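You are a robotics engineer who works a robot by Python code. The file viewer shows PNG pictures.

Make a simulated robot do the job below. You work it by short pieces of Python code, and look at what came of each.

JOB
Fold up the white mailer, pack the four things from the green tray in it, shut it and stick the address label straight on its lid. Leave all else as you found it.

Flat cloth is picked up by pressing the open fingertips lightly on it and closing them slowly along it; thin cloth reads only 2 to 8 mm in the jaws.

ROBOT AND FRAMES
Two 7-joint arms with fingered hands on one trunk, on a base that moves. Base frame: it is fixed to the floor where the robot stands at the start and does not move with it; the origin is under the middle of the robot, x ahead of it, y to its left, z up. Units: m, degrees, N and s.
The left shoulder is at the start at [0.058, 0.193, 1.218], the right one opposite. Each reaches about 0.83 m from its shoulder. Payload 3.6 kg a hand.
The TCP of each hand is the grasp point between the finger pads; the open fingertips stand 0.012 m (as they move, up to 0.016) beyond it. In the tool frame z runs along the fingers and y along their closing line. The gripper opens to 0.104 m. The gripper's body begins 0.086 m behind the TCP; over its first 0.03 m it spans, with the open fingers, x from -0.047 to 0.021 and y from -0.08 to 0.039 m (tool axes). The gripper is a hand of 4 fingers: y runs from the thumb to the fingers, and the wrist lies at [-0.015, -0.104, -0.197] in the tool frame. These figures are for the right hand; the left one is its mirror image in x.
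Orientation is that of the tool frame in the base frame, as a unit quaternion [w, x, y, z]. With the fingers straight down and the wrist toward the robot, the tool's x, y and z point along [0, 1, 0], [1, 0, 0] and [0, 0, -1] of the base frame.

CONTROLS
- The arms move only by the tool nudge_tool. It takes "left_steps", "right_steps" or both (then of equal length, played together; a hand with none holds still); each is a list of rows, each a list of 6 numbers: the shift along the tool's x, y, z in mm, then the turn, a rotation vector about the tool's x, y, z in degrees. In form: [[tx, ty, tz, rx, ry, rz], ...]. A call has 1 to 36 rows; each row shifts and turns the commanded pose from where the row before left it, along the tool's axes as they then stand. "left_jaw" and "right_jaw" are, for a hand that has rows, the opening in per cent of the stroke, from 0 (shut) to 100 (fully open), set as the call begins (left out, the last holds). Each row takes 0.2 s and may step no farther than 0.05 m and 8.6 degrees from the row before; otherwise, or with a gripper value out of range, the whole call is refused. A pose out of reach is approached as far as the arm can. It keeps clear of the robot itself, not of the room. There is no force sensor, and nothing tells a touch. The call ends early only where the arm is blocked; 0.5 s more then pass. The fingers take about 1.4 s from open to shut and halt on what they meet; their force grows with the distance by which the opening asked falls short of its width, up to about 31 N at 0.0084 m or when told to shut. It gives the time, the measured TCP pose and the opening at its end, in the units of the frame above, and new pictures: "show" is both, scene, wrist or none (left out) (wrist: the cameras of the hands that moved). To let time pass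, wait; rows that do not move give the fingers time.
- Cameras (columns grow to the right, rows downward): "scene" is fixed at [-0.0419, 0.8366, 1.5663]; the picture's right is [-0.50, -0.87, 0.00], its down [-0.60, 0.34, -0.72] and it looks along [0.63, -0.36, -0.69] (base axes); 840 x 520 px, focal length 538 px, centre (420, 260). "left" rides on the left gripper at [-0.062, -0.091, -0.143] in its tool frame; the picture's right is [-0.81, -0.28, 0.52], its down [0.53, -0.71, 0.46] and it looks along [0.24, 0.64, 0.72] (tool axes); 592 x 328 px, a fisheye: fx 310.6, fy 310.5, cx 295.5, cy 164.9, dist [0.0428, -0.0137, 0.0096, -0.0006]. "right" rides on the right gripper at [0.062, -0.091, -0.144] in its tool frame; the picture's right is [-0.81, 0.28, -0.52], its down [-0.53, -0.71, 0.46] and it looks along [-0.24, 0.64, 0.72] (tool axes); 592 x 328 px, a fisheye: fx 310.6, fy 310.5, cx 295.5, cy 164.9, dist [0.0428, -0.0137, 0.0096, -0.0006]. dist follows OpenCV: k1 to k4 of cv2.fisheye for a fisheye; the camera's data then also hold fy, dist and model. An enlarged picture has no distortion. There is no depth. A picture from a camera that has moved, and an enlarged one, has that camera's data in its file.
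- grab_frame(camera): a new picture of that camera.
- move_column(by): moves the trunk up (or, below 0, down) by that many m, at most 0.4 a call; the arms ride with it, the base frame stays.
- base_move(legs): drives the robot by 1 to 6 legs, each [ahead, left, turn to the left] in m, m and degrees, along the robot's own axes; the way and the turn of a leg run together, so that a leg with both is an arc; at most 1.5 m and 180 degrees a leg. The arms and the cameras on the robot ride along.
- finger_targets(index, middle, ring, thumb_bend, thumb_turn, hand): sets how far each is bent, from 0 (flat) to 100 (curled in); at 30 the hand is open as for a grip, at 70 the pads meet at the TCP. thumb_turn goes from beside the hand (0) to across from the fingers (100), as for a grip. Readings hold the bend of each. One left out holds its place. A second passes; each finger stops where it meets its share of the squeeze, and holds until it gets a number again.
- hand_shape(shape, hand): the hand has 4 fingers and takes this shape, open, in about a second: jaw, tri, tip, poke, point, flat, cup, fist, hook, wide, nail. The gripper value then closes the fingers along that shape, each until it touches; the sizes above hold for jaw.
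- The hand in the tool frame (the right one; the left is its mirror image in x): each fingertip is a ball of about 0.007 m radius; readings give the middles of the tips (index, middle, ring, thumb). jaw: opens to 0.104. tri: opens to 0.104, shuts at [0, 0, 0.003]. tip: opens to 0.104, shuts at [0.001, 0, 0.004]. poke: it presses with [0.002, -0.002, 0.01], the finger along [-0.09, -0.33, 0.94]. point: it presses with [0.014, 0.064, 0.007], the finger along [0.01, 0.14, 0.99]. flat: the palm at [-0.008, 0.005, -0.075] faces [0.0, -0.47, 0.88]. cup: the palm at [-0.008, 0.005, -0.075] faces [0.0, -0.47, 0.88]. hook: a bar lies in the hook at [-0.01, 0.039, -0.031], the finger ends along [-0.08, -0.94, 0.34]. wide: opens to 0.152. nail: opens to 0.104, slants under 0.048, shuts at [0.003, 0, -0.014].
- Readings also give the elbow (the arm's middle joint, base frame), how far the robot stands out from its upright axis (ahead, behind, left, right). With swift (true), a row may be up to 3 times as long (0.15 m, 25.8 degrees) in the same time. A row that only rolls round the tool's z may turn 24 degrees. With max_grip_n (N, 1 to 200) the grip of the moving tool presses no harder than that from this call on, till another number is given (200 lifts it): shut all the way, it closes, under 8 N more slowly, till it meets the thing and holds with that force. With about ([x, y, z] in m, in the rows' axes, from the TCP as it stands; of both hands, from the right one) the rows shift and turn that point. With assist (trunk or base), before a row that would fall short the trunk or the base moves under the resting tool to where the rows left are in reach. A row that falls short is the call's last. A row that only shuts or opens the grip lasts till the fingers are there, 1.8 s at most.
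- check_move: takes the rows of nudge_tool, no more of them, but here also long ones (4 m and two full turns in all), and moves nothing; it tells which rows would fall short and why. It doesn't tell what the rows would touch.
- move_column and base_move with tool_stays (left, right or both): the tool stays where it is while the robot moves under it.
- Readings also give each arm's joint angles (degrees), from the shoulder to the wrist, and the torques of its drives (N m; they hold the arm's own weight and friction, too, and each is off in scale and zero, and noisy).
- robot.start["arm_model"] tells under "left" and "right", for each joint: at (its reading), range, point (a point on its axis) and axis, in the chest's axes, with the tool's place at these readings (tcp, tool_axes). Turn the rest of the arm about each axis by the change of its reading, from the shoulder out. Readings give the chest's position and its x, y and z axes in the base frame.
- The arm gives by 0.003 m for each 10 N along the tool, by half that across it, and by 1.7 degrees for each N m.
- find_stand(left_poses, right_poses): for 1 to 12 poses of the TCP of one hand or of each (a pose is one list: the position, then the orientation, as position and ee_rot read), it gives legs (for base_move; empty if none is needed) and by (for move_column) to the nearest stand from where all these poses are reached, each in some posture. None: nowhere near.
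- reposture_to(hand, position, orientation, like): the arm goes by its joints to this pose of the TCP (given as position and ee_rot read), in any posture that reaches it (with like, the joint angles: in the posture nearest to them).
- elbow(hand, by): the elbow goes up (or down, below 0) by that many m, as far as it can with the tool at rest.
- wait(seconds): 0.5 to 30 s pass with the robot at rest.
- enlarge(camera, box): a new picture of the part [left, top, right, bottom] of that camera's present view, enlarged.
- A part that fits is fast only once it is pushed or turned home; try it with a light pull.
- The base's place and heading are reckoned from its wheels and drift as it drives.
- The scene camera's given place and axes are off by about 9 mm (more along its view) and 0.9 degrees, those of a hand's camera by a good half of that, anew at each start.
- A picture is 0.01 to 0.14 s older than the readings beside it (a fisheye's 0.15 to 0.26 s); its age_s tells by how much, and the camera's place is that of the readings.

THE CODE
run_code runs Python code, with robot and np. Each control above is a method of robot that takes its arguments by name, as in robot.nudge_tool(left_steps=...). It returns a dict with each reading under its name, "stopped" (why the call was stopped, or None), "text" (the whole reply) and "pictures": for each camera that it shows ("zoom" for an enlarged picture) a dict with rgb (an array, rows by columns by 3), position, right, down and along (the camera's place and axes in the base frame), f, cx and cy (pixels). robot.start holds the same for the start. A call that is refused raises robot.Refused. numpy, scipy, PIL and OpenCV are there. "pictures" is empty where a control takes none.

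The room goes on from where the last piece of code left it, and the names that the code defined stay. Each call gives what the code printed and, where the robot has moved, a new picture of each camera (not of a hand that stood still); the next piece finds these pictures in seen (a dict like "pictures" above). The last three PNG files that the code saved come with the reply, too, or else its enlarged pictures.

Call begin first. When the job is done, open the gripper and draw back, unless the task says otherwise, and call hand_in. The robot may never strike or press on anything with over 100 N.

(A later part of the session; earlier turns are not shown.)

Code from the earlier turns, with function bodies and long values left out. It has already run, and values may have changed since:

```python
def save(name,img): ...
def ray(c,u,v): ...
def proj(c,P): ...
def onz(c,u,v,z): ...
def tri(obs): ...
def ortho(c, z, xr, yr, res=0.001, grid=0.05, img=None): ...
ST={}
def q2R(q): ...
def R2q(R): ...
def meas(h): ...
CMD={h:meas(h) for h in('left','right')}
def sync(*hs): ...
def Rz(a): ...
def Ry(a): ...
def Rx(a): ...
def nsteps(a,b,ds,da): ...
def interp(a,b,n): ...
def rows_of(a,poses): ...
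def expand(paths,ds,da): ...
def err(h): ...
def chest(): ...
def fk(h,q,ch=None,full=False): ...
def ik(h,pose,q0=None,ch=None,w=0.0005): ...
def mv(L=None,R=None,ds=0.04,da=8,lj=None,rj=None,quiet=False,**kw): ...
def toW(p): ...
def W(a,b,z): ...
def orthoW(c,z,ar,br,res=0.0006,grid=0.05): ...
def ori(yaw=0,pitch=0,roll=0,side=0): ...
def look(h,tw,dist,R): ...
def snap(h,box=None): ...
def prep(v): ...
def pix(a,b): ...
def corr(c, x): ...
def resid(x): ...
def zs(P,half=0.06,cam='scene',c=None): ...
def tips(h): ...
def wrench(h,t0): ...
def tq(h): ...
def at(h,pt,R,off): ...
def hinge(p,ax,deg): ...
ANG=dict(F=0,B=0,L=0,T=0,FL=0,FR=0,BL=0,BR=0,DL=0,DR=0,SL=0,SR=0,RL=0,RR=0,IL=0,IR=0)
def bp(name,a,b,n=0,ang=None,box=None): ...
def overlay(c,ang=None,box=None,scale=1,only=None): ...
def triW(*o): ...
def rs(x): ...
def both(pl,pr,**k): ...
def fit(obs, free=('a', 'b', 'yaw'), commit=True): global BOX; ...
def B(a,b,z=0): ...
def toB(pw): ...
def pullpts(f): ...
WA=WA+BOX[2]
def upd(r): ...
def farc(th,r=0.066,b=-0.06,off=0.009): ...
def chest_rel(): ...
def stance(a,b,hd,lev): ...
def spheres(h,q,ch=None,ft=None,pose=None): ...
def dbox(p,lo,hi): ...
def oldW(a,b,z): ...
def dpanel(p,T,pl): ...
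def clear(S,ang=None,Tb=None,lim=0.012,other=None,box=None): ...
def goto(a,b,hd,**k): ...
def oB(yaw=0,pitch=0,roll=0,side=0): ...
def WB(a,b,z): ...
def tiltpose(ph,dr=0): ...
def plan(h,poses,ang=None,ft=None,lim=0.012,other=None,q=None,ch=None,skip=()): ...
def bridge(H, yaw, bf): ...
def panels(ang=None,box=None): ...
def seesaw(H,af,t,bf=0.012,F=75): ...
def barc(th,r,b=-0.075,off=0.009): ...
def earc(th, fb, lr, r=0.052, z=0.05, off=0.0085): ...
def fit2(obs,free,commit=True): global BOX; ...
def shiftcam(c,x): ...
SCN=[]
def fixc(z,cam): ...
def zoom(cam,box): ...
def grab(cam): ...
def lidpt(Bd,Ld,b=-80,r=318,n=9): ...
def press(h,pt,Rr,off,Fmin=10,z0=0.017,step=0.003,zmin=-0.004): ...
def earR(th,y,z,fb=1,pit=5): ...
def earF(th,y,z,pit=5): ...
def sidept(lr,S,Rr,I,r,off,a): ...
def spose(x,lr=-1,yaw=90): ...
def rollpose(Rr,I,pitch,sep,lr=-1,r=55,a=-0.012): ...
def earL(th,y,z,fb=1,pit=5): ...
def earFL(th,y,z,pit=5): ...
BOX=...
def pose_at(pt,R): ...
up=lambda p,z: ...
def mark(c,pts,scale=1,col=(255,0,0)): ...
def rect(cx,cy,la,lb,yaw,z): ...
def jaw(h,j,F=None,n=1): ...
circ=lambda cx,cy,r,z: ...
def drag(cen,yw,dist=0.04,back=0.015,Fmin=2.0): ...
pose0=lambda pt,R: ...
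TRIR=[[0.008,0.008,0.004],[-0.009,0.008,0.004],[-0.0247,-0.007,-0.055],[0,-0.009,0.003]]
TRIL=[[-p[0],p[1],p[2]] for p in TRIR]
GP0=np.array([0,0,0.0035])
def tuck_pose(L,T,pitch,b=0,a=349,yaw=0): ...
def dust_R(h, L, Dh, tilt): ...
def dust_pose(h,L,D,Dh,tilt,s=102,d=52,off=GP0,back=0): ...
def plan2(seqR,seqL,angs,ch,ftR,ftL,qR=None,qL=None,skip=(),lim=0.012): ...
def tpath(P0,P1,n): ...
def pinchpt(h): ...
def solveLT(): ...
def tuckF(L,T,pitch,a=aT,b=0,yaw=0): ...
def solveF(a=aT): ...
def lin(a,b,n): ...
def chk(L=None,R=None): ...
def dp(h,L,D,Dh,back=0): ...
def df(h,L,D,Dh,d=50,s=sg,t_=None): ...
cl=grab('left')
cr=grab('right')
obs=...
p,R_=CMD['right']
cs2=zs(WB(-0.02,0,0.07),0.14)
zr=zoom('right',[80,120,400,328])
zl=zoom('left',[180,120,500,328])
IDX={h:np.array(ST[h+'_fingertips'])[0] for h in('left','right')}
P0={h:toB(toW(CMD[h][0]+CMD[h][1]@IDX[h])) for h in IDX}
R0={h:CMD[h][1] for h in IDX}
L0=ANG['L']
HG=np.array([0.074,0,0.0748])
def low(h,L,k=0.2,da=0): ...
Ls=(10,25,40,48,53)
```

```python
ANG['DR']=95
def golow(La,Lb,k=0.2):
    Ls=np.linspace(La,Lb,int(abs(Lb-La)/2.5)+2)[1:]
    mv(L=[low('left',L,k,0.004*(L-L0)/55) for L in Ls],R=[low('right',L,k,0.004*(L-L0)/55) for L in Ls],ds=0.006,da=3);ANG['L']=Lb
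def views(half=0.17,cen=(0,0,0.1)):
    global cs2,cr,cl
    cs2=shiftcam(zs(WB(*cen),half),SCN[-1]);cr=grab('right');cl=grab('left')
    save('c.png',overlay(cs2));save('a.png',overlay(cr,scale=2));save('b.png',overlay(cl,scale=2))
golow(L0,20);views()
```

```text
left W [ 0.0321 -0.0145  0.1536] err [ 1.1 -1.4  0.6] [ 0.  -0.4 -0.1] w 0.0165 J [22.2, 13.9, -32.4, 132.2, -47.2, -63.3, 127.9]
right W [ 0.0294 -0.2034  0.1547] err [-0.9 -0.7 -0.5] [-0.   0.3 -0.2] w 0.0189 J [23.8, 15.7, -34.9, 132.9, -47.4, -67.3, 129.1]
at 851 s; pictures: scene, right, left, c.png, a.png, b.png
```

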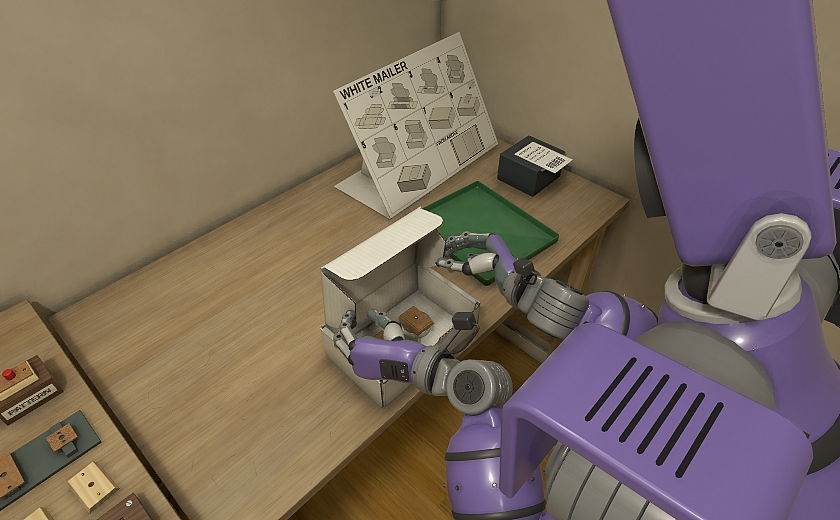

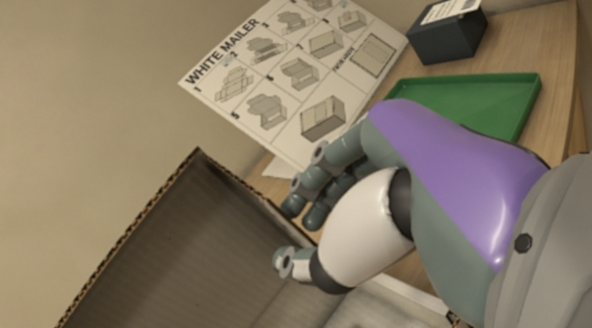

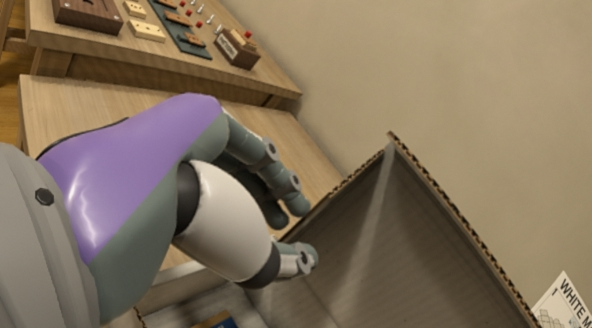

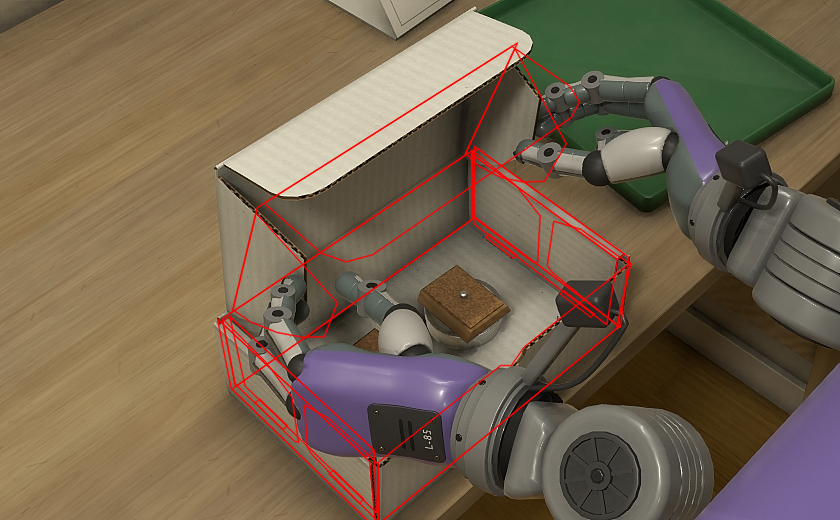

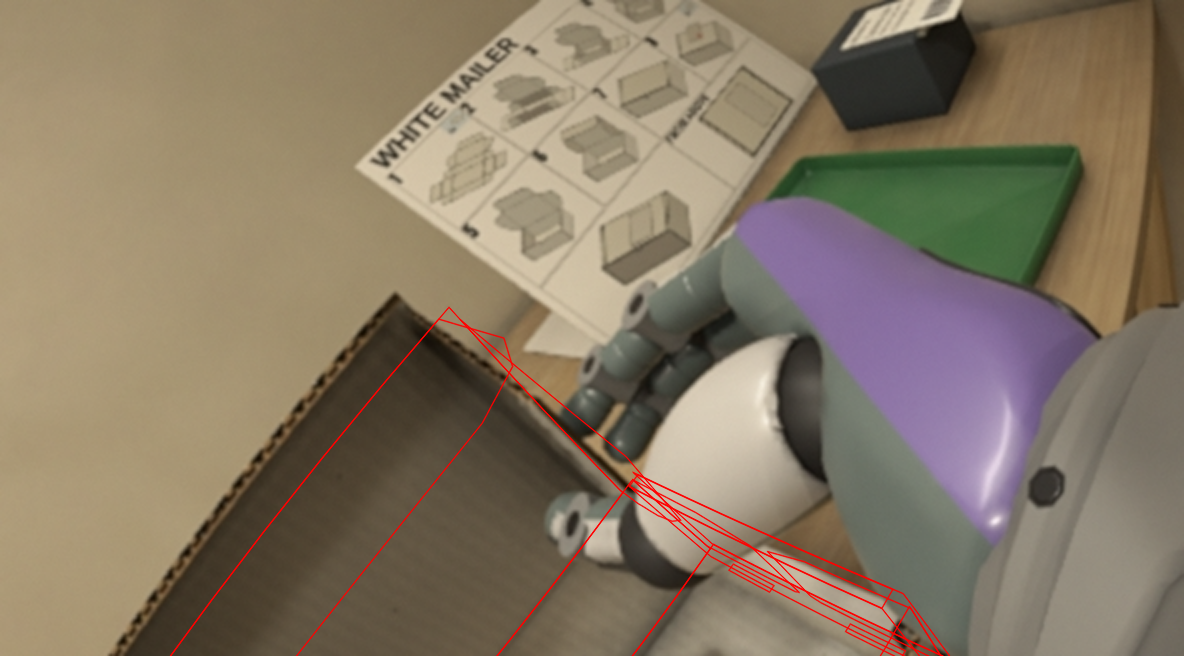

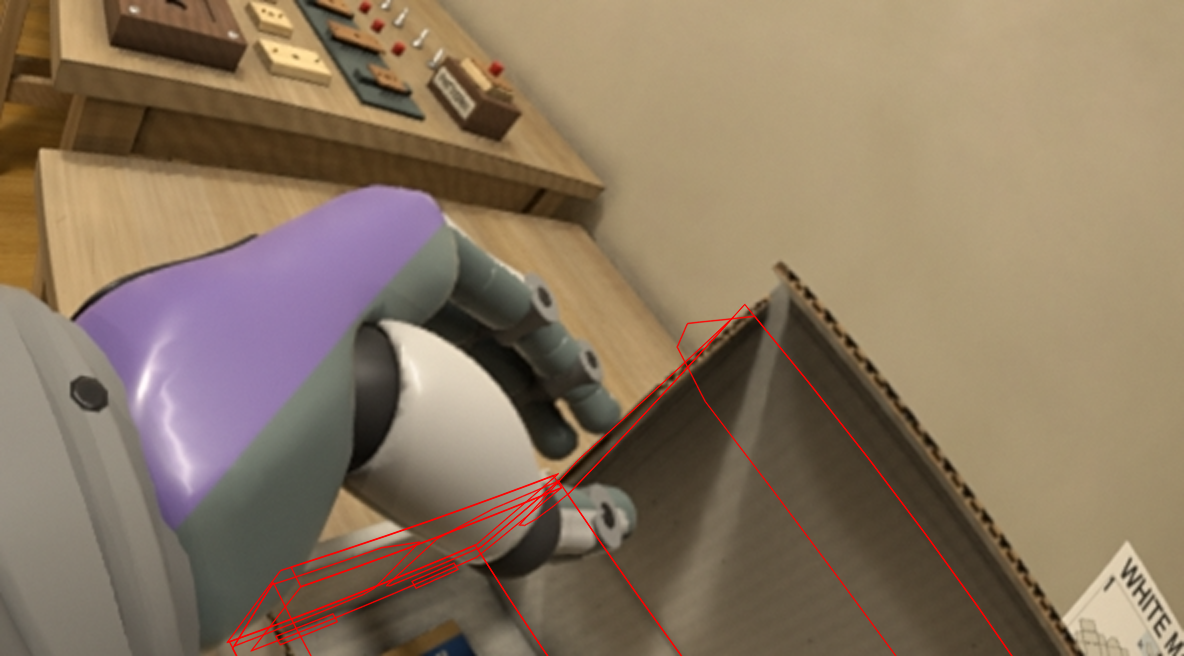

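```python
golow(20,2);ANG['L']=-2
def pR(h,L,tilt,lag):
    R_=dust_R(h,L,90,tilt)
    best=None
    for sg_ in(1,-1):
        Rr=R_@Rx(sg_*lag);zb=(Rz(-WA-BOX[2])@Rr[:,2])[1]
        if (zb>0)==(h=='right'): return Rr
def pp(h,L,D,tilt,lag,s=100,d=46,off=None,n=0):
    nm='DR' if h=='right' else 'DL';s_=-1 if h=='right' else 1
    return at(h,bp(nm,147.5+s,s_*(105+d),n,{'L':L,nm:D}),pR(h,L,tilt,lag),GP0 if off is None else off)
for tilt,lag in((55,24),(50,27)):
    Ls=(-2,15,30,42,52)
    plan2([pp('right',L,92,tilt,lag) for L in Ls],[pp('left',L,92,tilt,lag) for L in Ls],[{'L':L,'DL':92,'DR':92} for L in Ls],None,TRIR,TRIL,lim=0.02,skip=('tip-DR','tip-DL'))
    chk(L=[pp('left',L,92,tilt,lag) for L in Ls],R=[pp('right',L,92,tilt,lag) for L in Ls])
views()
```

```text
left W [ 0.0615 -0.0178  0.1759] err [ 2.7 -3.4  1. ] [ 0.2 -0.2  0.1] w 0.0163 J [32.0, 12.8, -32.5, 131.4, -38.2, -72.8, 121.4]
right W [ 0.0593 -0.2034  0.1747] err [-0.4  0.4 -0.6] [ 0.2  0.3 -0.2] w 0.0184 J [31.3, 13.0, -32.2, 132.2, -38.3, -73.3, 121.3]
  r 0 [53, -20, -9, 121, -38, -113, 83]  {'thumb-DR': -1, 'thumb-T': 4, 'idx-DR': 9, 'mid-DR': 10}
  l 0 [54, -17, -9, 120, -33, -113, 82]  {'thumb-DL': -1, 'thumb-T': 4, 'idx-DL': 9, 'mid-DL': 10}
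  r 1 [32, -15, -17, 134, -37, -91, 93]  {'thumb-DR': -1, 'thumb-T': 4, 'idx-DR': 9, 'mid-DR': 10}
  l 1 [34, -14, -15, 133, -31, -91, 90]  {'thumb-DL': -1, 'thumb-T': 4, 'idx-DL': 9, 'mid-DL': 10}
  r 2 [16, -8, -22, 135, -42, -65, 109]  {'thumb-DR': -1, 'thumb-T': 4, 'idx-DR': 9, 'mid-DR': 10}
  l 2 [17, -7, -18, 135, -35, -63, 103]  {'thumb-DL': -1, 'thumb-T': 4, 'idx-DL': 9, 'mid-DL': 10}
  r 3 [6, -6, -21, 128, -57, -42, 129]  {'thumb-DR': -1, 'thumb-T': 4, 'idx-DR': 9, 'mid-DR': 10}
  l 3 [6, -7, -16, 129, -46, -37, 119]  {'thumb-DL': -1, 'thumb-T': 4, 'idx-DL': 9, 'mid-DL': 10}
  r 4 [1, -12, -15, 119, -88, -23, 160]  {'thumb-DR': -1, 'thumb-T': 4, 'ringtip-F': 6, 'ringtip-FR': 6, 'mid-RR': 6, 'mid-SR': 6, 'midtip-RR': 6}
  l 4 [1, -20, -5, 120, -68, -8, 137]  {'thumb-DL': -1, 'thumb-T': 4, 'ringtip-F': 6, 'ringtip-FL': 6, 'mid-SL': 6, 'mid-RL': 6, 'midtip-RL': 6}
every row is in reach
left fingertips at the last pose, as now bent (base frame): [[0.46, 0.667, 0.889], [0.459, 0.665, 0.873], [0.397, 0.652, 0.859], [0.454, 0.635, 0.882]]
right fingertips at the last pose, as now bent (base frame): [[0.524, 0.442, 0.889], [0.523, 0.442, 0.871], [0.462, 0.421, 0.858], [0.501, 0.466, 0.881]]
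  r 0 [51, -10, -14, 125, -26, -112, 93]  {'thumb-DR': -2, 'idx-DR': 9, 'thumb-T': 10, 'mid-DR': 10}
  l 0 [53, -5, -15, 124, -18, -113, 95]  {'thumb-DL': -2, 'idx-DL': 9, 'thumb-T': 10, 'mid-DL': 10}
  r 1 [31, -5, -20, 135, -30, -88, 103]  {'thumb-DR': -2, 'idx-DR': 9, 'thumb-T': 10, 'mid-DR': 10}
  l 1 [33, 1, -20, 135, -23, -89, 104]  {'thumb-DL': -2, 'idx-DL': 9, 'thumb-T': 10, 'mid-DL': 10}
  r 2 [16, 2, -24, 134, -41, -61, 119]  {'thumb-DR': -2, 'idx-DR': 9, 'thumb-T': 10, 'mid-DR': 10}
  l 2 [17, 6, -22, 134, -34, -60, 118]  {'thumb-DL': -2, 'idx-DL': 9, 'thumb-T': 10, 'mid-DL': 10}
  r 3 [6, 0, -21, 126, -62, -38, 140]  {'thumb-DR': -2, 'idx-DR': 9, 'thumb-T': 10, 'mid-DR': 10, 'ringtip-F': 20}
  l 3 [8, 3, -19, 127, -53, -35, 135]  {'thumb-DL': -2, 'idx-DL': 9, 'thumb-T': 10, 'mid-DL': 10, 'ringtip-F': 20}
  r 4 [5, 6, -23, 118, -86, -36, 170] IKERR 0.022 {'midtip-RR': -5, 'midtip-SR': -4, 'thumb-DR': -4, 'midtip-FR': -2, 'midtip-IR': -2, 'mid-RR': 2, 'mid-SR': 2}
  l 4 [4, -5, -13, 118, -90, -17, 170] IKERR 0.005 {'thumb-DL': -2, 'ringtip-F': 5, 'ringtip-FL': 6, 'ringtip-SL': 6, 'thumb-T': 7, 'mid-RL': 8, 'mid-SL': 8}
every row is in reach
left fingertips at the last pose, as now bent (base frame): [[0.46, 0.666, 0.89], [0.46, 0.665, 0.874], [0.399, 0.655, 0.855], [0.453, 0.635, 0.881]]
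right fingertips at the last pose, as now bent (base frame): [[0.524, 0.442, 0.89], [0.524, 0.442, 0.872], [0.466, 0.419, 0.853], [0.501, 0.466, 0.88]]
at 853 s; pictures: scene, right, left, c.png, a.png, b.png
```

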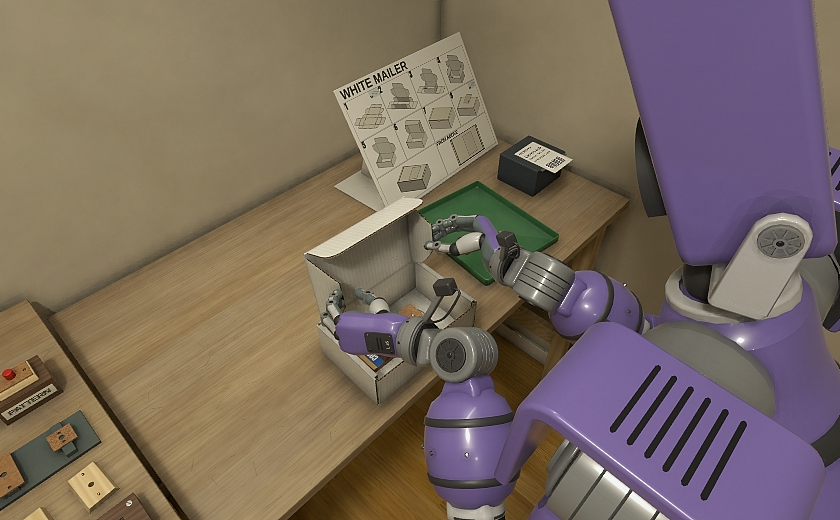

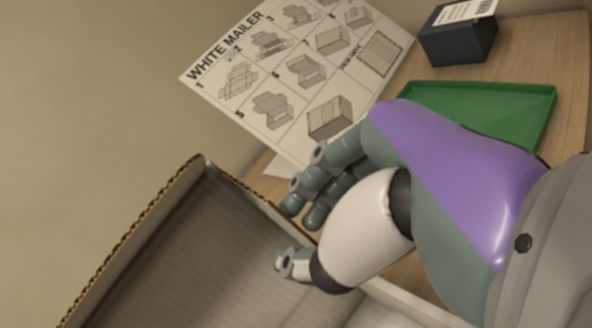

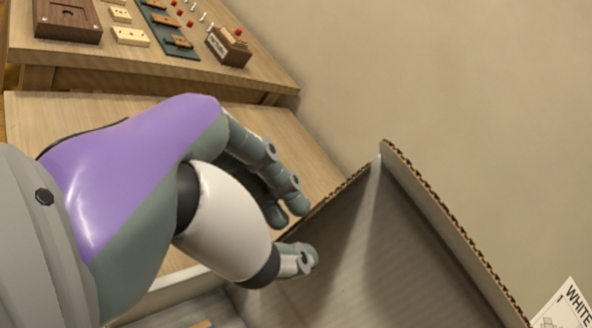

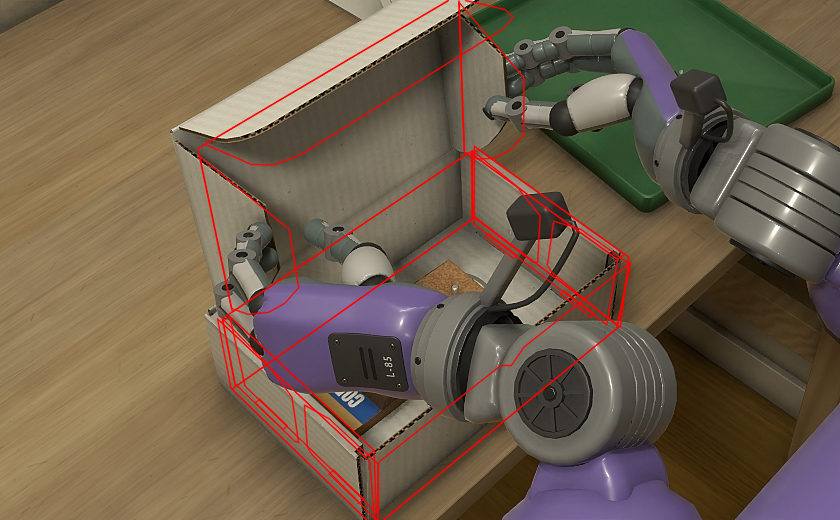

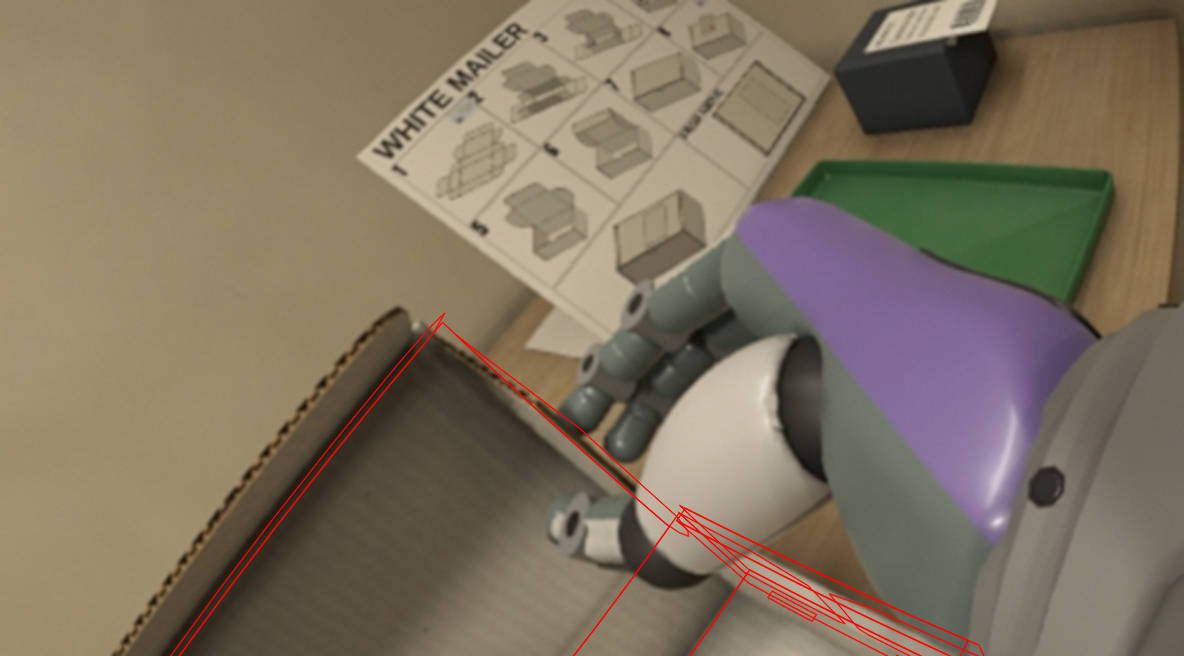

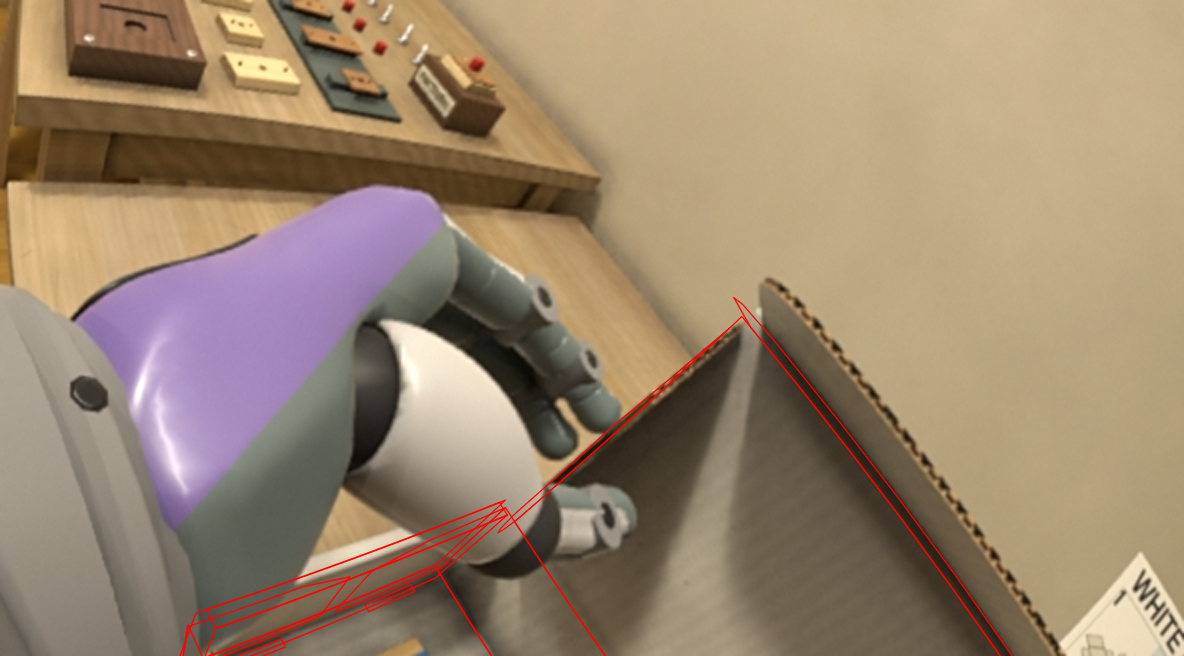

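```python
def shift(h,v): p,R_=CMD[h];return (p+Rz(WA)@np.array(v,float),R_)
mv(L=[shift('left',(0.002,0.012,0)),shift('left',(0.006,0.025,0)),shift('left',(0.012,0.038,0))],R=[shift('right',(0.002,-0.01,0)),shift('right',(0.006,-0.022,0)),shift('right',(0.012,-0.035,0))],ds=0.004)
ANG.update(DL=68,DR=63,L=-10);BOX[0]=0.057
views()
```

```text
left W [0.0731 0.0214 0.174 ] err [ 1.9 -2.4 -0.9] [ 0.1 -0.4  0. ] w 0.0164 J [31.4, 17.7, -26.0, 131.8, -30.9, -69.4, 121.0]
right W [ 0.0737 -0.2389  0.1735] err [ 2.   0.7 -1.8] [ 0.1  0.1 -0.2] w 0.0191 J [31.7, 17.8, -26.8, 132.2, -31.4, -71.0, 121.4]
at 856 s; pictures: scene, right, left, c.png, a.png, b.png
```

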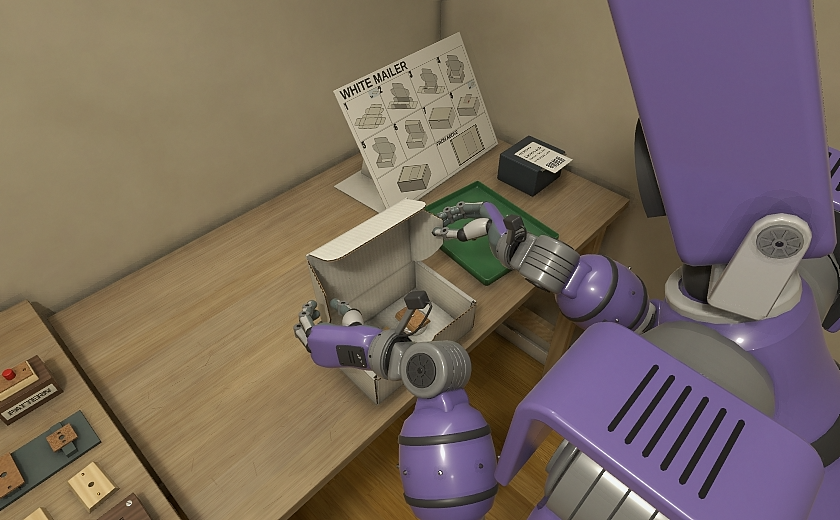

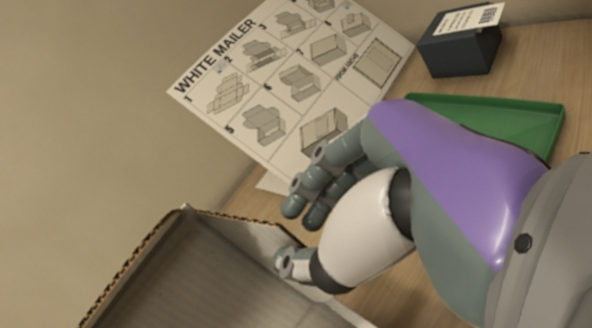

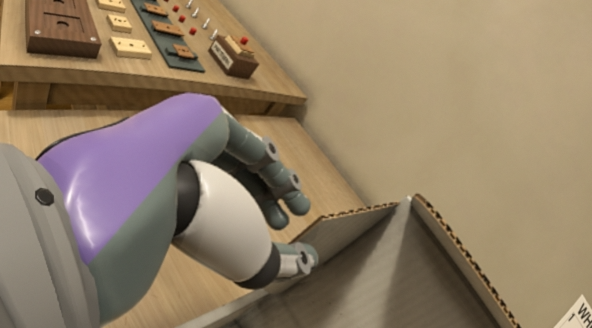

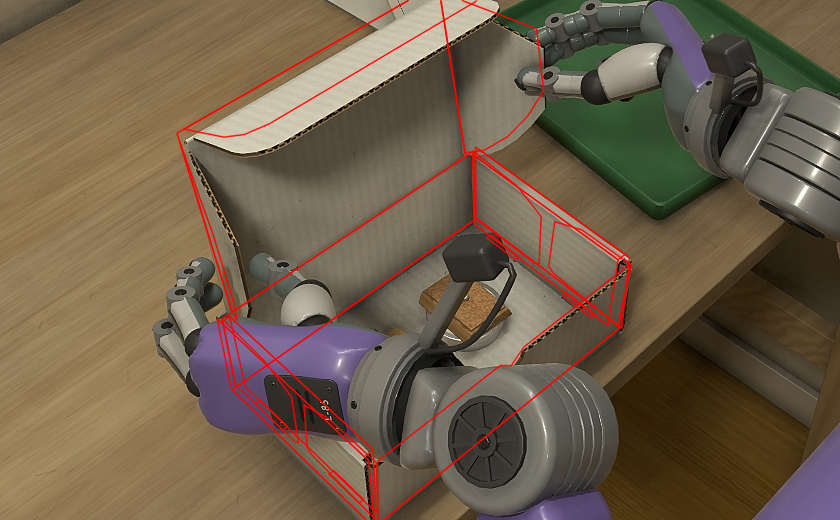

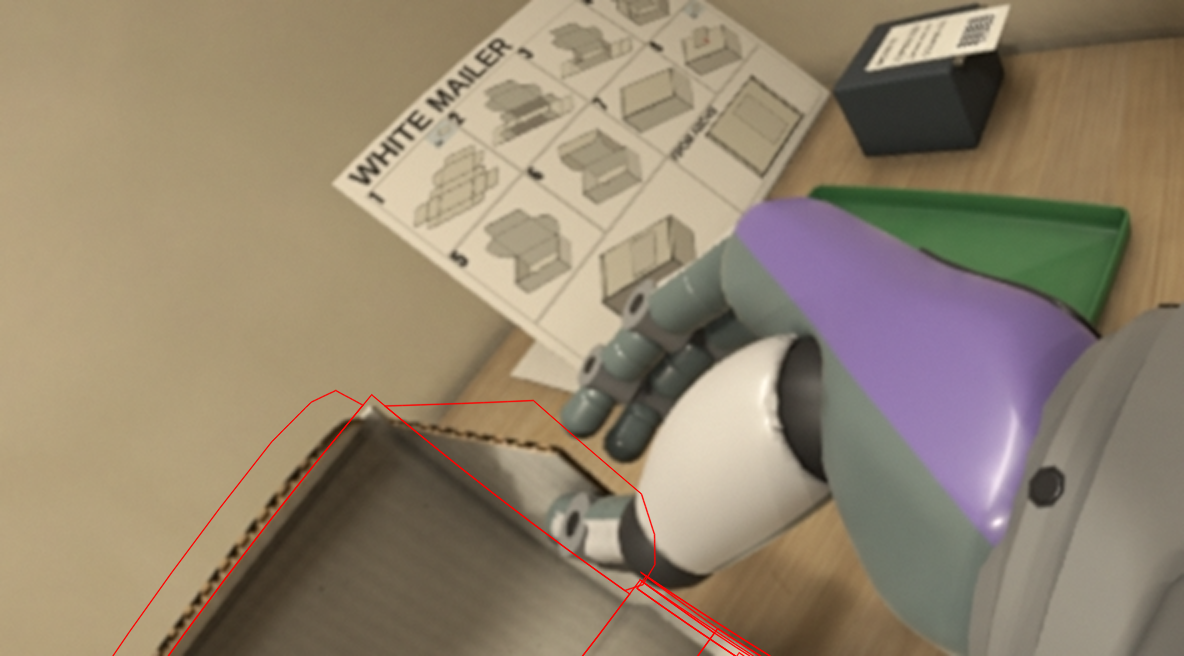

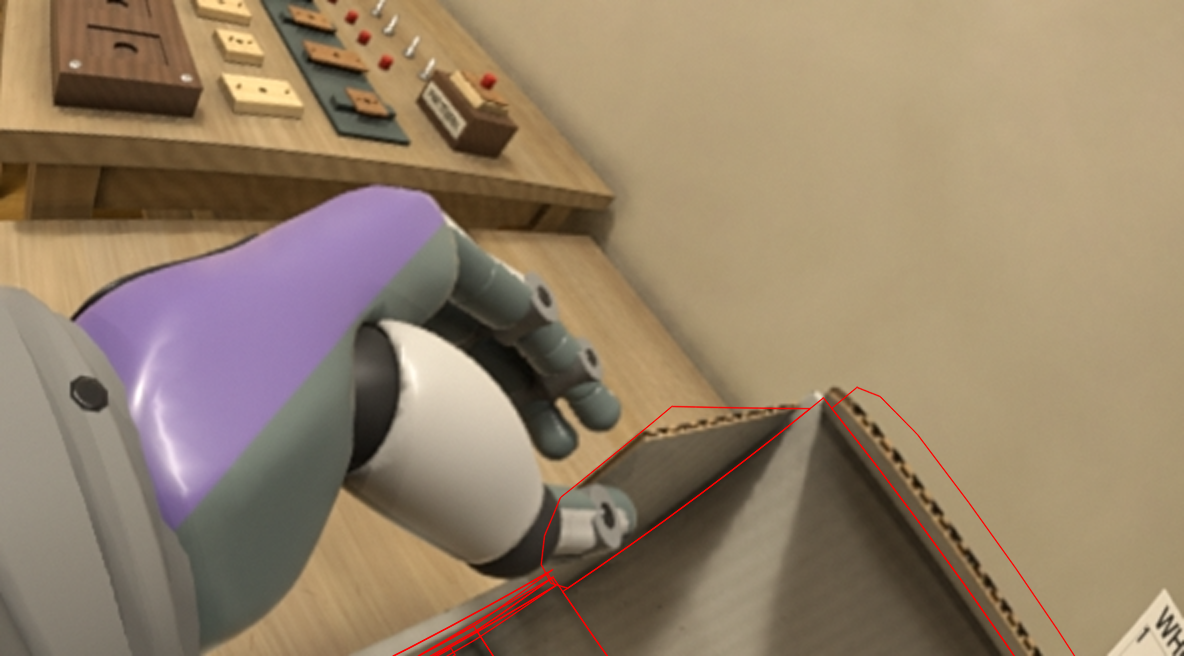

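```python
cs3=zs(WB(0,0,0.1),0.17)
obs=[(cs3,'L',292.5,105,188,139),(cs3,'DL',263,171,237,248),(cs3,'DL',213,171,250,314),(cs3,'DR',263,-171,543,44),(cs3,'DR',213,-171,546,104),(cs3,'F',-149.5,-113,630,262),(cs3,'F',-149.5,113,372,463),(cs3,'B',147.5,-108,474,153),
(cr,'DR',263,-171,557/2,449/2),(cr,'DR',286,-105,384/2,420/2),(cl,'DL',263,171,645/2,435/2),(cl,'DL',286,105,800/2,407/2)]
fit2(obs,('a','b','yaw','L','DL','DR'))
save('c.png',overlay(shiftcam(cs3,SCN[-1])));save('a.png',overlay(cr,scale=2));save('b.png',overlay(cl,scale=2))
def pR(h,L,D,tilt,lag): return dust_R(h,L,D,tilt)@Rx(lag*LS[h])
LS={}
for h in('left','right'):
    zb=(Rz(-WA-BOX[2])@(dust_R(h,0,90,30)@Rx(20))[:,2])[1];LS[h]=1 if (zb>0)==(h=='right') else -1
print(LS)
def pp(h,L,D,tilt=52,lag=22,s=100,d=47,back=0):
    nm='DR' if h=='right' else 'DL';s_=-1 if h=='right' else 1
    return at(h,bp(nm,147.5+s,s_*(105+d),0,{'L':L,nm:D}),pR(h,L,D,tilt,lag),GP0+[0,0,back])
L0=ANG['L'];D0={'left':ANG['DL'],'right':ANG['DR']}
ft40={h:np.array(ST[h+'_fingertips'])+np.array([[0,.008,0],[0,.008,0],[0,0,0],[0,-.008,0]]) for h in D0}
sq={h:interp(CMD[h],pp(h,L0,D0[h]),4) for h in D0}
qR,qL=plan2(sq['right'],sq['left'],[None]*4,None,ft40['right'],ft40['left'],lim=0.015)
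St=[(L0,82),(0,92),(15,92),(30,92),(42,92),(52,92)]
plan2([pp('right',*s_) for s_ in St],[pp('left',*s_) for s_ in St],[{'L':L,'DL':D,'DR':D} for L,D in St],None,TRIR,TRIL,qR=qR,qL=qL,lim=0.02,skip=('-DR','-DL'))
chk(L=sq['left']+[pp('left',*s_) for s_ in St],R=sq['right']+[pp('right',*s_) for s_ in St])
```

```text
fit [ 0.4386  4.0714 -0.3391] {'a': 54.4, 'b': -104.3, 'yaw': -2.8, 'L': -4.5, 'DL': 73.9, 'DR': 67.4} res [3.5 1.7 6.7 3.5 2.1 1.5 3.  6.7 1.6 2.4 1.9 0.9]
{'left': 1, 'right': 1}
  r 0 [38, 18, -24, 134, -18, -82, 112]  {'thumbtip-DR': 14}
  l 0 [38, 18, -24, 133, -17, -82, 112]  {'thumbtip-DL': 14}
  r 1 [45, 17, -22, 132, -7, -94, 106]  {'thumbtip-DR': 14}
  l 1 [46, 16, -22, 131, -6, -94, 106]  {'thumbtip-DL': 14}
  r 2 [52, 15, -19, 128, 3, -105, 101]  {'idxtip-DR': 14, 'thumbtip-DR': 14}
  l 2 [54, 15, -19, 126, 2, -104, 101]  {'thumbtip-DL': 14, 'midtip-DL': 14}
  r 3 [61, 17, -20, 122, 13, -113, 102]  {'idxtip-DR': 12, 'midtip-DR': 14, 'thumbtip-DR': 15}
  l 3 [61, 13, -18, 119, 9, -113, 97]  {'midtip-DL': 13, 'idxtip-DL': 14, 'thumbtip-DL': 14, 'thumb-T': 15}
  r 0 [82, 33, -53, 121, 30, -113, 146]  {'thumb-T': 12}
  l 0 [72, 28, -39, 119, 22, -112, 127]  {'thumb-T': 12}
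  r 1 [96, 34, -73, 122, 35, -113, 170] IKERR 0.003 {'thumb-T': 6}
  l 1 [83, 33, -58, 122, 25, -113, 153]  {'thumb-T': 7}
  r 2 [80, 36, -74, 131, 5, -113, 170] IKERR 0.009 {'thumb-T': 8}
  l 2 [76, 38, -67, 132, 4, -107, 162]  {'thumb-T': 7}
  r 3 [66, 34, -77, 131, -26, -110, 170]  {'thumb-T': 7}
  l 3 [66, 41, -76, 132, -23, -100, 170]  {'thumb-T': 7}
  r 4 [46, 32, -68, 124, -53, -95, 170]  {'thumb-T': 7, 'ring-SR': 18, 'ring-RR': 18, 'ringtip-F': 20}
  l 4 [43, 37, -62, 126, -50, -84, 170]  {'thumb-T': 7, 'ring-SL': 18, 'ring-RL': 18, 'ringtip-F': 20}
  r 5 [8, 0, -26, 115, -90, -43, 170] IKERR 0.004 {'ringtip-F': 4, 'ringtip-FR': 4, 'thumb-T': 4, 'mid-SR': 6, 'mid-RR': 6, 'ringtip-SR': 7, 'midtip-RR': 7}
  l 5 [9, 5, -23, 116, -83, -37, 170]  {'ringtip-F': 4, 'ringtip-FL': 4, 'mid-RL': 4, 'mid-SL': 4, 'midtip-RL': 6, 'midtip-IL': 6, 'midtip-SL': 7}
every row is in reach
left fingertips at the last pose, as now bent (base frame): [[0.465, 0.673, 0.89], [0.465, 0.672, 0.873], [0.405, 0.656, 0.855], [0.461, 0.641, 0.881]]
right fingertips at the last pose, as now bent (base frame): [[0.525, 0.447, 0.887], [0.525, 0.447, 0.87], [0.464, 0.432, 0.854], [0.505, 0.473, 0.88]]
at 856 s; pictures: scene, c.png, a.png, b.png
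```

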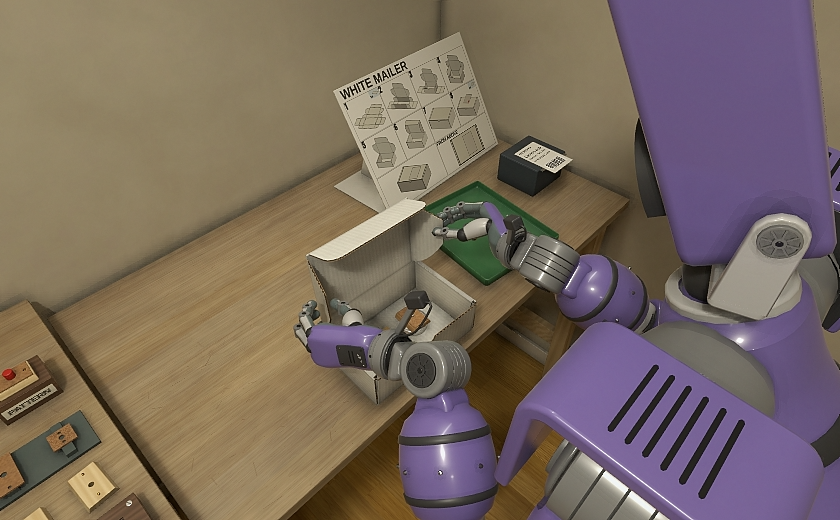

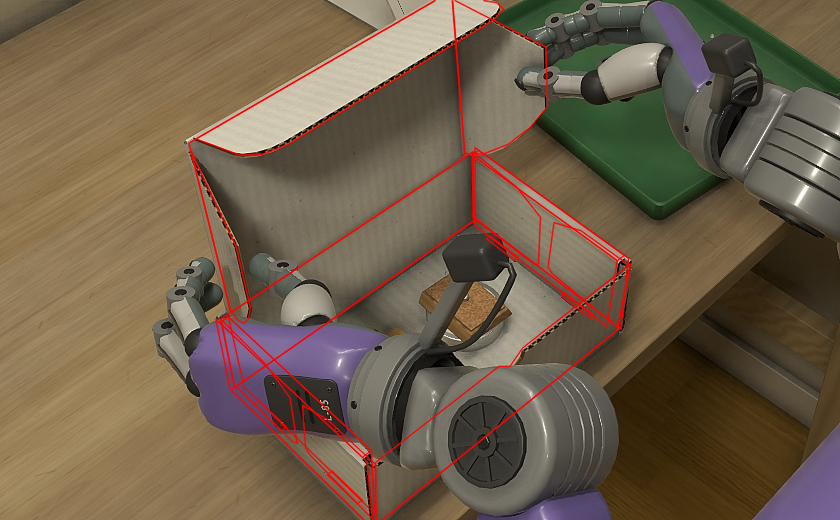

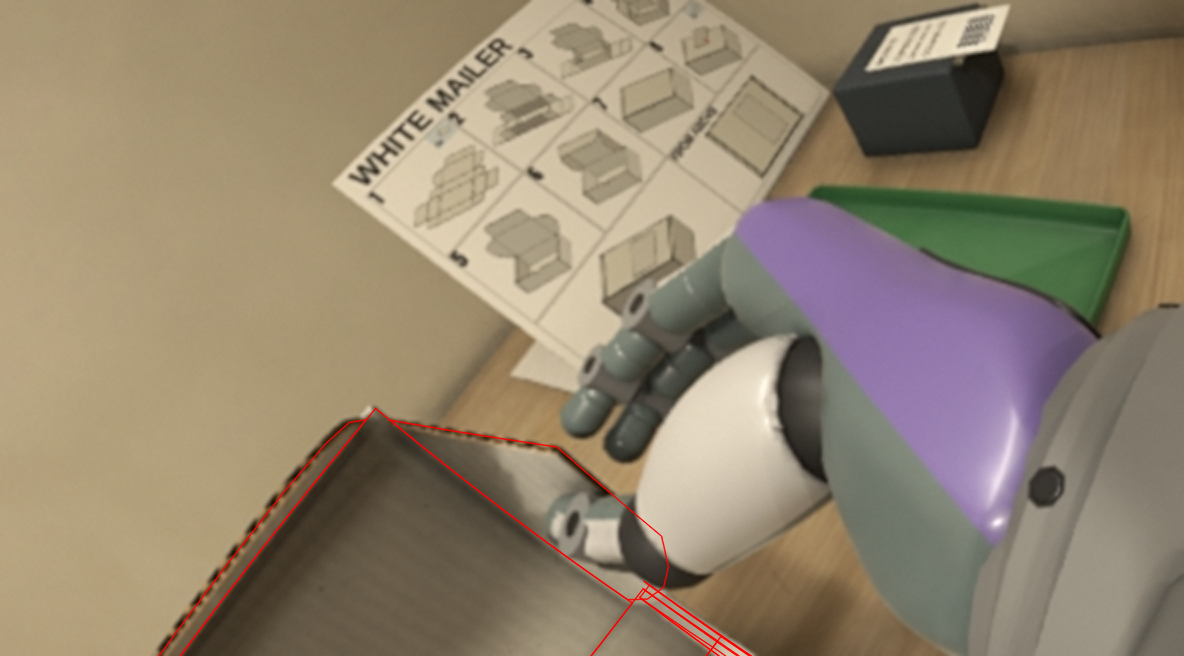

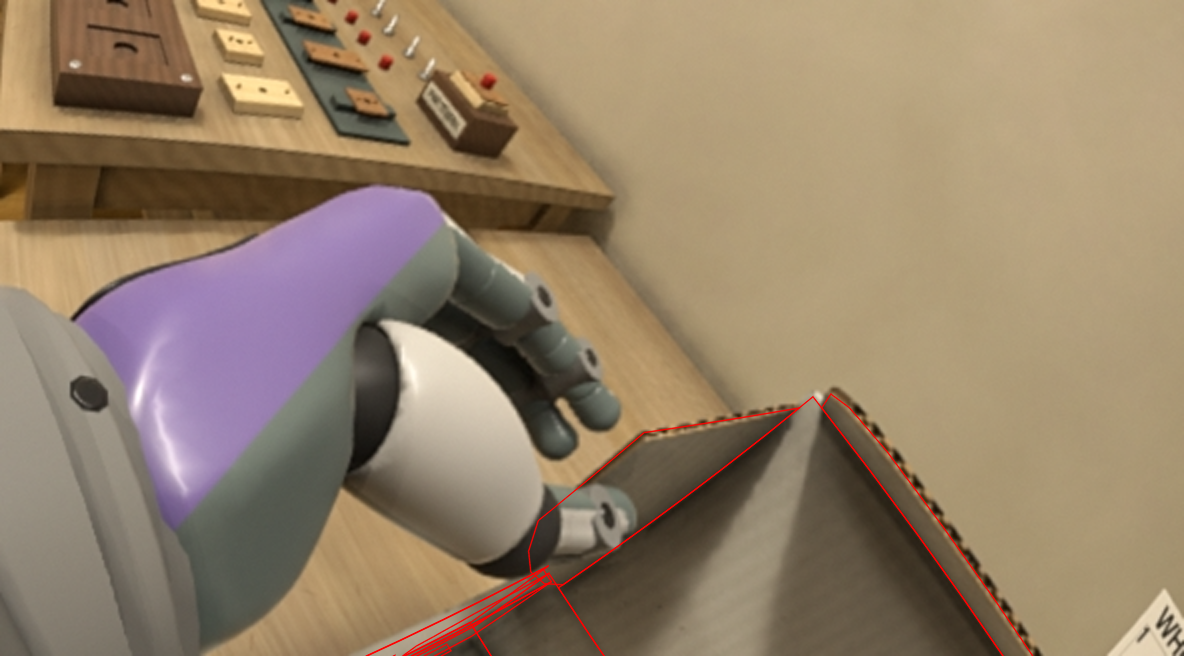

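```python
tf=lambda L:float(np.interp(L,[0,15,30,42,52],[34,37,45,52,58]))
sq={h:interp(CMD[h],pp(h,L0,D0[h],tf(L0)),3) for h in D0}
qR,qL=plan2(sq['right'],sq['left'],[None]*3,None,ft40['right'],ft40['left'],lim=0.012)
St=[(L,D,tf(L)) for L,D in[(L0,82),(0,92),(8,92),(15,92),(30,92),(42,92),(52,92)]]
plan2([pp('right',*s_) for s_ in St],[pp('left',*s_) for s_ in St],[{'L':s_[0],'DL':s_[1],'DR':s_[1]} for s_ in St],None,TRIR,TRIL,qR=qR,qL=qL,lim=0.02,skip=('-DR','-DL'))
chk(L=sq['left']+[pp('left',*s_) for s_ in St],R=sq['right']+[pp('right',*s_) for s_ in St])
```

```text
r 0 [36, 19, -24, 134, -18, -77, 115]  {}
  l 0 [36, 19, -23, 133, -17, -77, 114]  {}
  r 1 [41, 20, -21, 133, -5, -84, 110]  {}
  l 1 [42, 20, -21, 131, -5, -84, 110]  {}
  r 2 [47, 21, -18, 131, 7, -91, 106]  {}
  l 2 [48, 20, -19, 128, 6, -90, 106]  {}
  r 0 [49, 13, -28, 130, -13, -101, 115]  {}
  l 0 [49, 15, -24, 128, -5, -96, 111]  {}
  r 1 [48, 9, -35, 128, -30, -103, 124]  {}
  l 1 [47, 11, -31, 129, -22, -98, 119]  {}
  r 2 [42, 12, -39, 130, -36, -97, 130]  {}
  l 2 [40, 14, -33, 131, -28, -89, 125]  {}
  r 3 [38, 15, -42, 130, -42, -90, 137]  {}
  l 3 [35, 17, -35, 132, -35, -82, 132]  {}
  r 4 [31, 19, -45, 128, -53, -82, 148]  {'thumb-T': 14}
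  l 4 [27, 20, -37, 130, -46, -71, 143]  {'thumb-T': 14}
  r 5 [27, 21, -48, 124, -61, -77, 158]  {'thumb-T': 7, 'ring-SR': 18, 'ring-RR': 18, 'ringtip-F': 20}
  l 5 [22, 21, -38, 126, -56, -64, 154]  {'thumb-T': 7, 'ring-SL': 18, 'ring-RL': 18, 'ringtip-F': 20}
  r 6 [26, 22, -49, 119, -68, -74, 168]  {'thumb-T': 1, 'midtip-RR': 5, 'mid-RR': 5, 'mid-SR': 5, 'midtip-IR': 5, 'midtip-SR': 6, 'ringtip-F': 7}
  l 6 [19, 22, -38, 121, -66, -59, 165]  {'thumb-T': 1, 'midtip-RL': 5, 'mid-SL': 5, 'mid-RL': 5, 'midtip-IL': 5, 'midtip-SL': 6, 'ringtip-F': 7}
every row is in reach
left fingertips at the last pose, as now bent (base frame): [[0.466, 0.674, 0.889], [0.464, 0.672, 0.872], [0.402, 0.655, 0.861], [0.461, 0.642, 0.882]]
right fingertips at the last pose, as now bent (base frame): [[0.526, 0.447, 0.887], [0.524, 0.447, 0.87], [0.462, 0.431, 0.861], [0.506, 0.473, 0.881]]
at 856 s; pictures: scene
```

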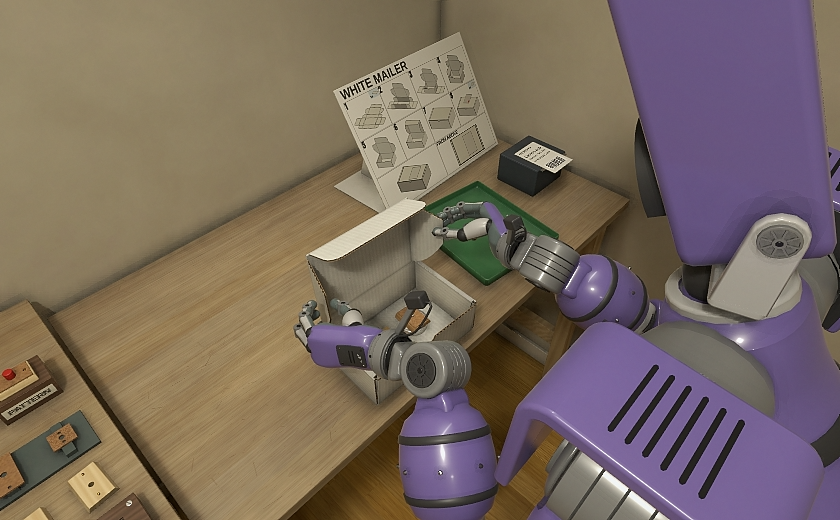

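```python
mv(L=sq['left'],R=sq['right'],ds=0.008,da=4,lj=34,rj=34)
upd(robot.nudge_tool(left_steps=[[0]*6],right_steps=[[0]*6],left_jaw=0,right_jaw=0,max_grip_n=16));print(ST['left_width'],ST['right_width'])
n=6
mv(L=[pp('left',L0+(2-L0)*i/n,D0['left']+(93-D0['left'])*i/n,34) for i in range(1,n+1)],R=[pp('right',L0+(2-L0)*i/n,D0['right']+(93-D0['right'])*i/n,34) for i in range(1,n+1)],ds=0.005,da=3)
ANG.update(L=2,DL=93,DR=93);views()
print(ST['left_fingertips'],ST['right_fingertips'])
```

```text
left W [0.0948 0.0129 0.182 ] err [ 0.2 -0.9  1.3] [ 0.1 -0.5  0.1] w 0.034 J [48.1, 19.5, -18.7, 128.5, 5.7, -90.2, 105.8]
right W [ 0.0851 -0.2316  0.1805] err [ 0.2 -0.3 -0. ] [ 0.3 -0.1 -0.1] w 0.0363 J [46.7, 20.9, -18.1, 130.5, 7.4, -90.5, 106.6]
0.0 0.0012
left W [ 0.0814 -0.0006  0.177 ] err [0.9 1.5 1.5] [ 0.4 -0.5  0.6] w 0.0 J [46.0, 12.4, -32.4, 129.1, -25.4, -96.5, 122.6]
right W [ 0.0702 -0.2109  0.1775] err [ 0.6 -1.8  2. ] [-0.6 -0.2 -0.7] w 0.0041 J [46.0, 7.8, -35.7, 127.9, -34.5, -101.9, 124.1]
[[-0.0096, 0.0061, 0.0053], [0.0076, 0.0068, 0.0028], [0.0247, -0.0055, -0.0657], [-0.0006, -0.0069, 0.0039]] [[0.0084, 0.0052, 0.0028], [-0.0106, 0.0063, 0.0035], [-0.0254, -0.0034, -0.0659], [0.0015, -0.0091, 0.0023]]
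at 864 s; pictures: scene, right, left, c.png, a.png, b.png
```

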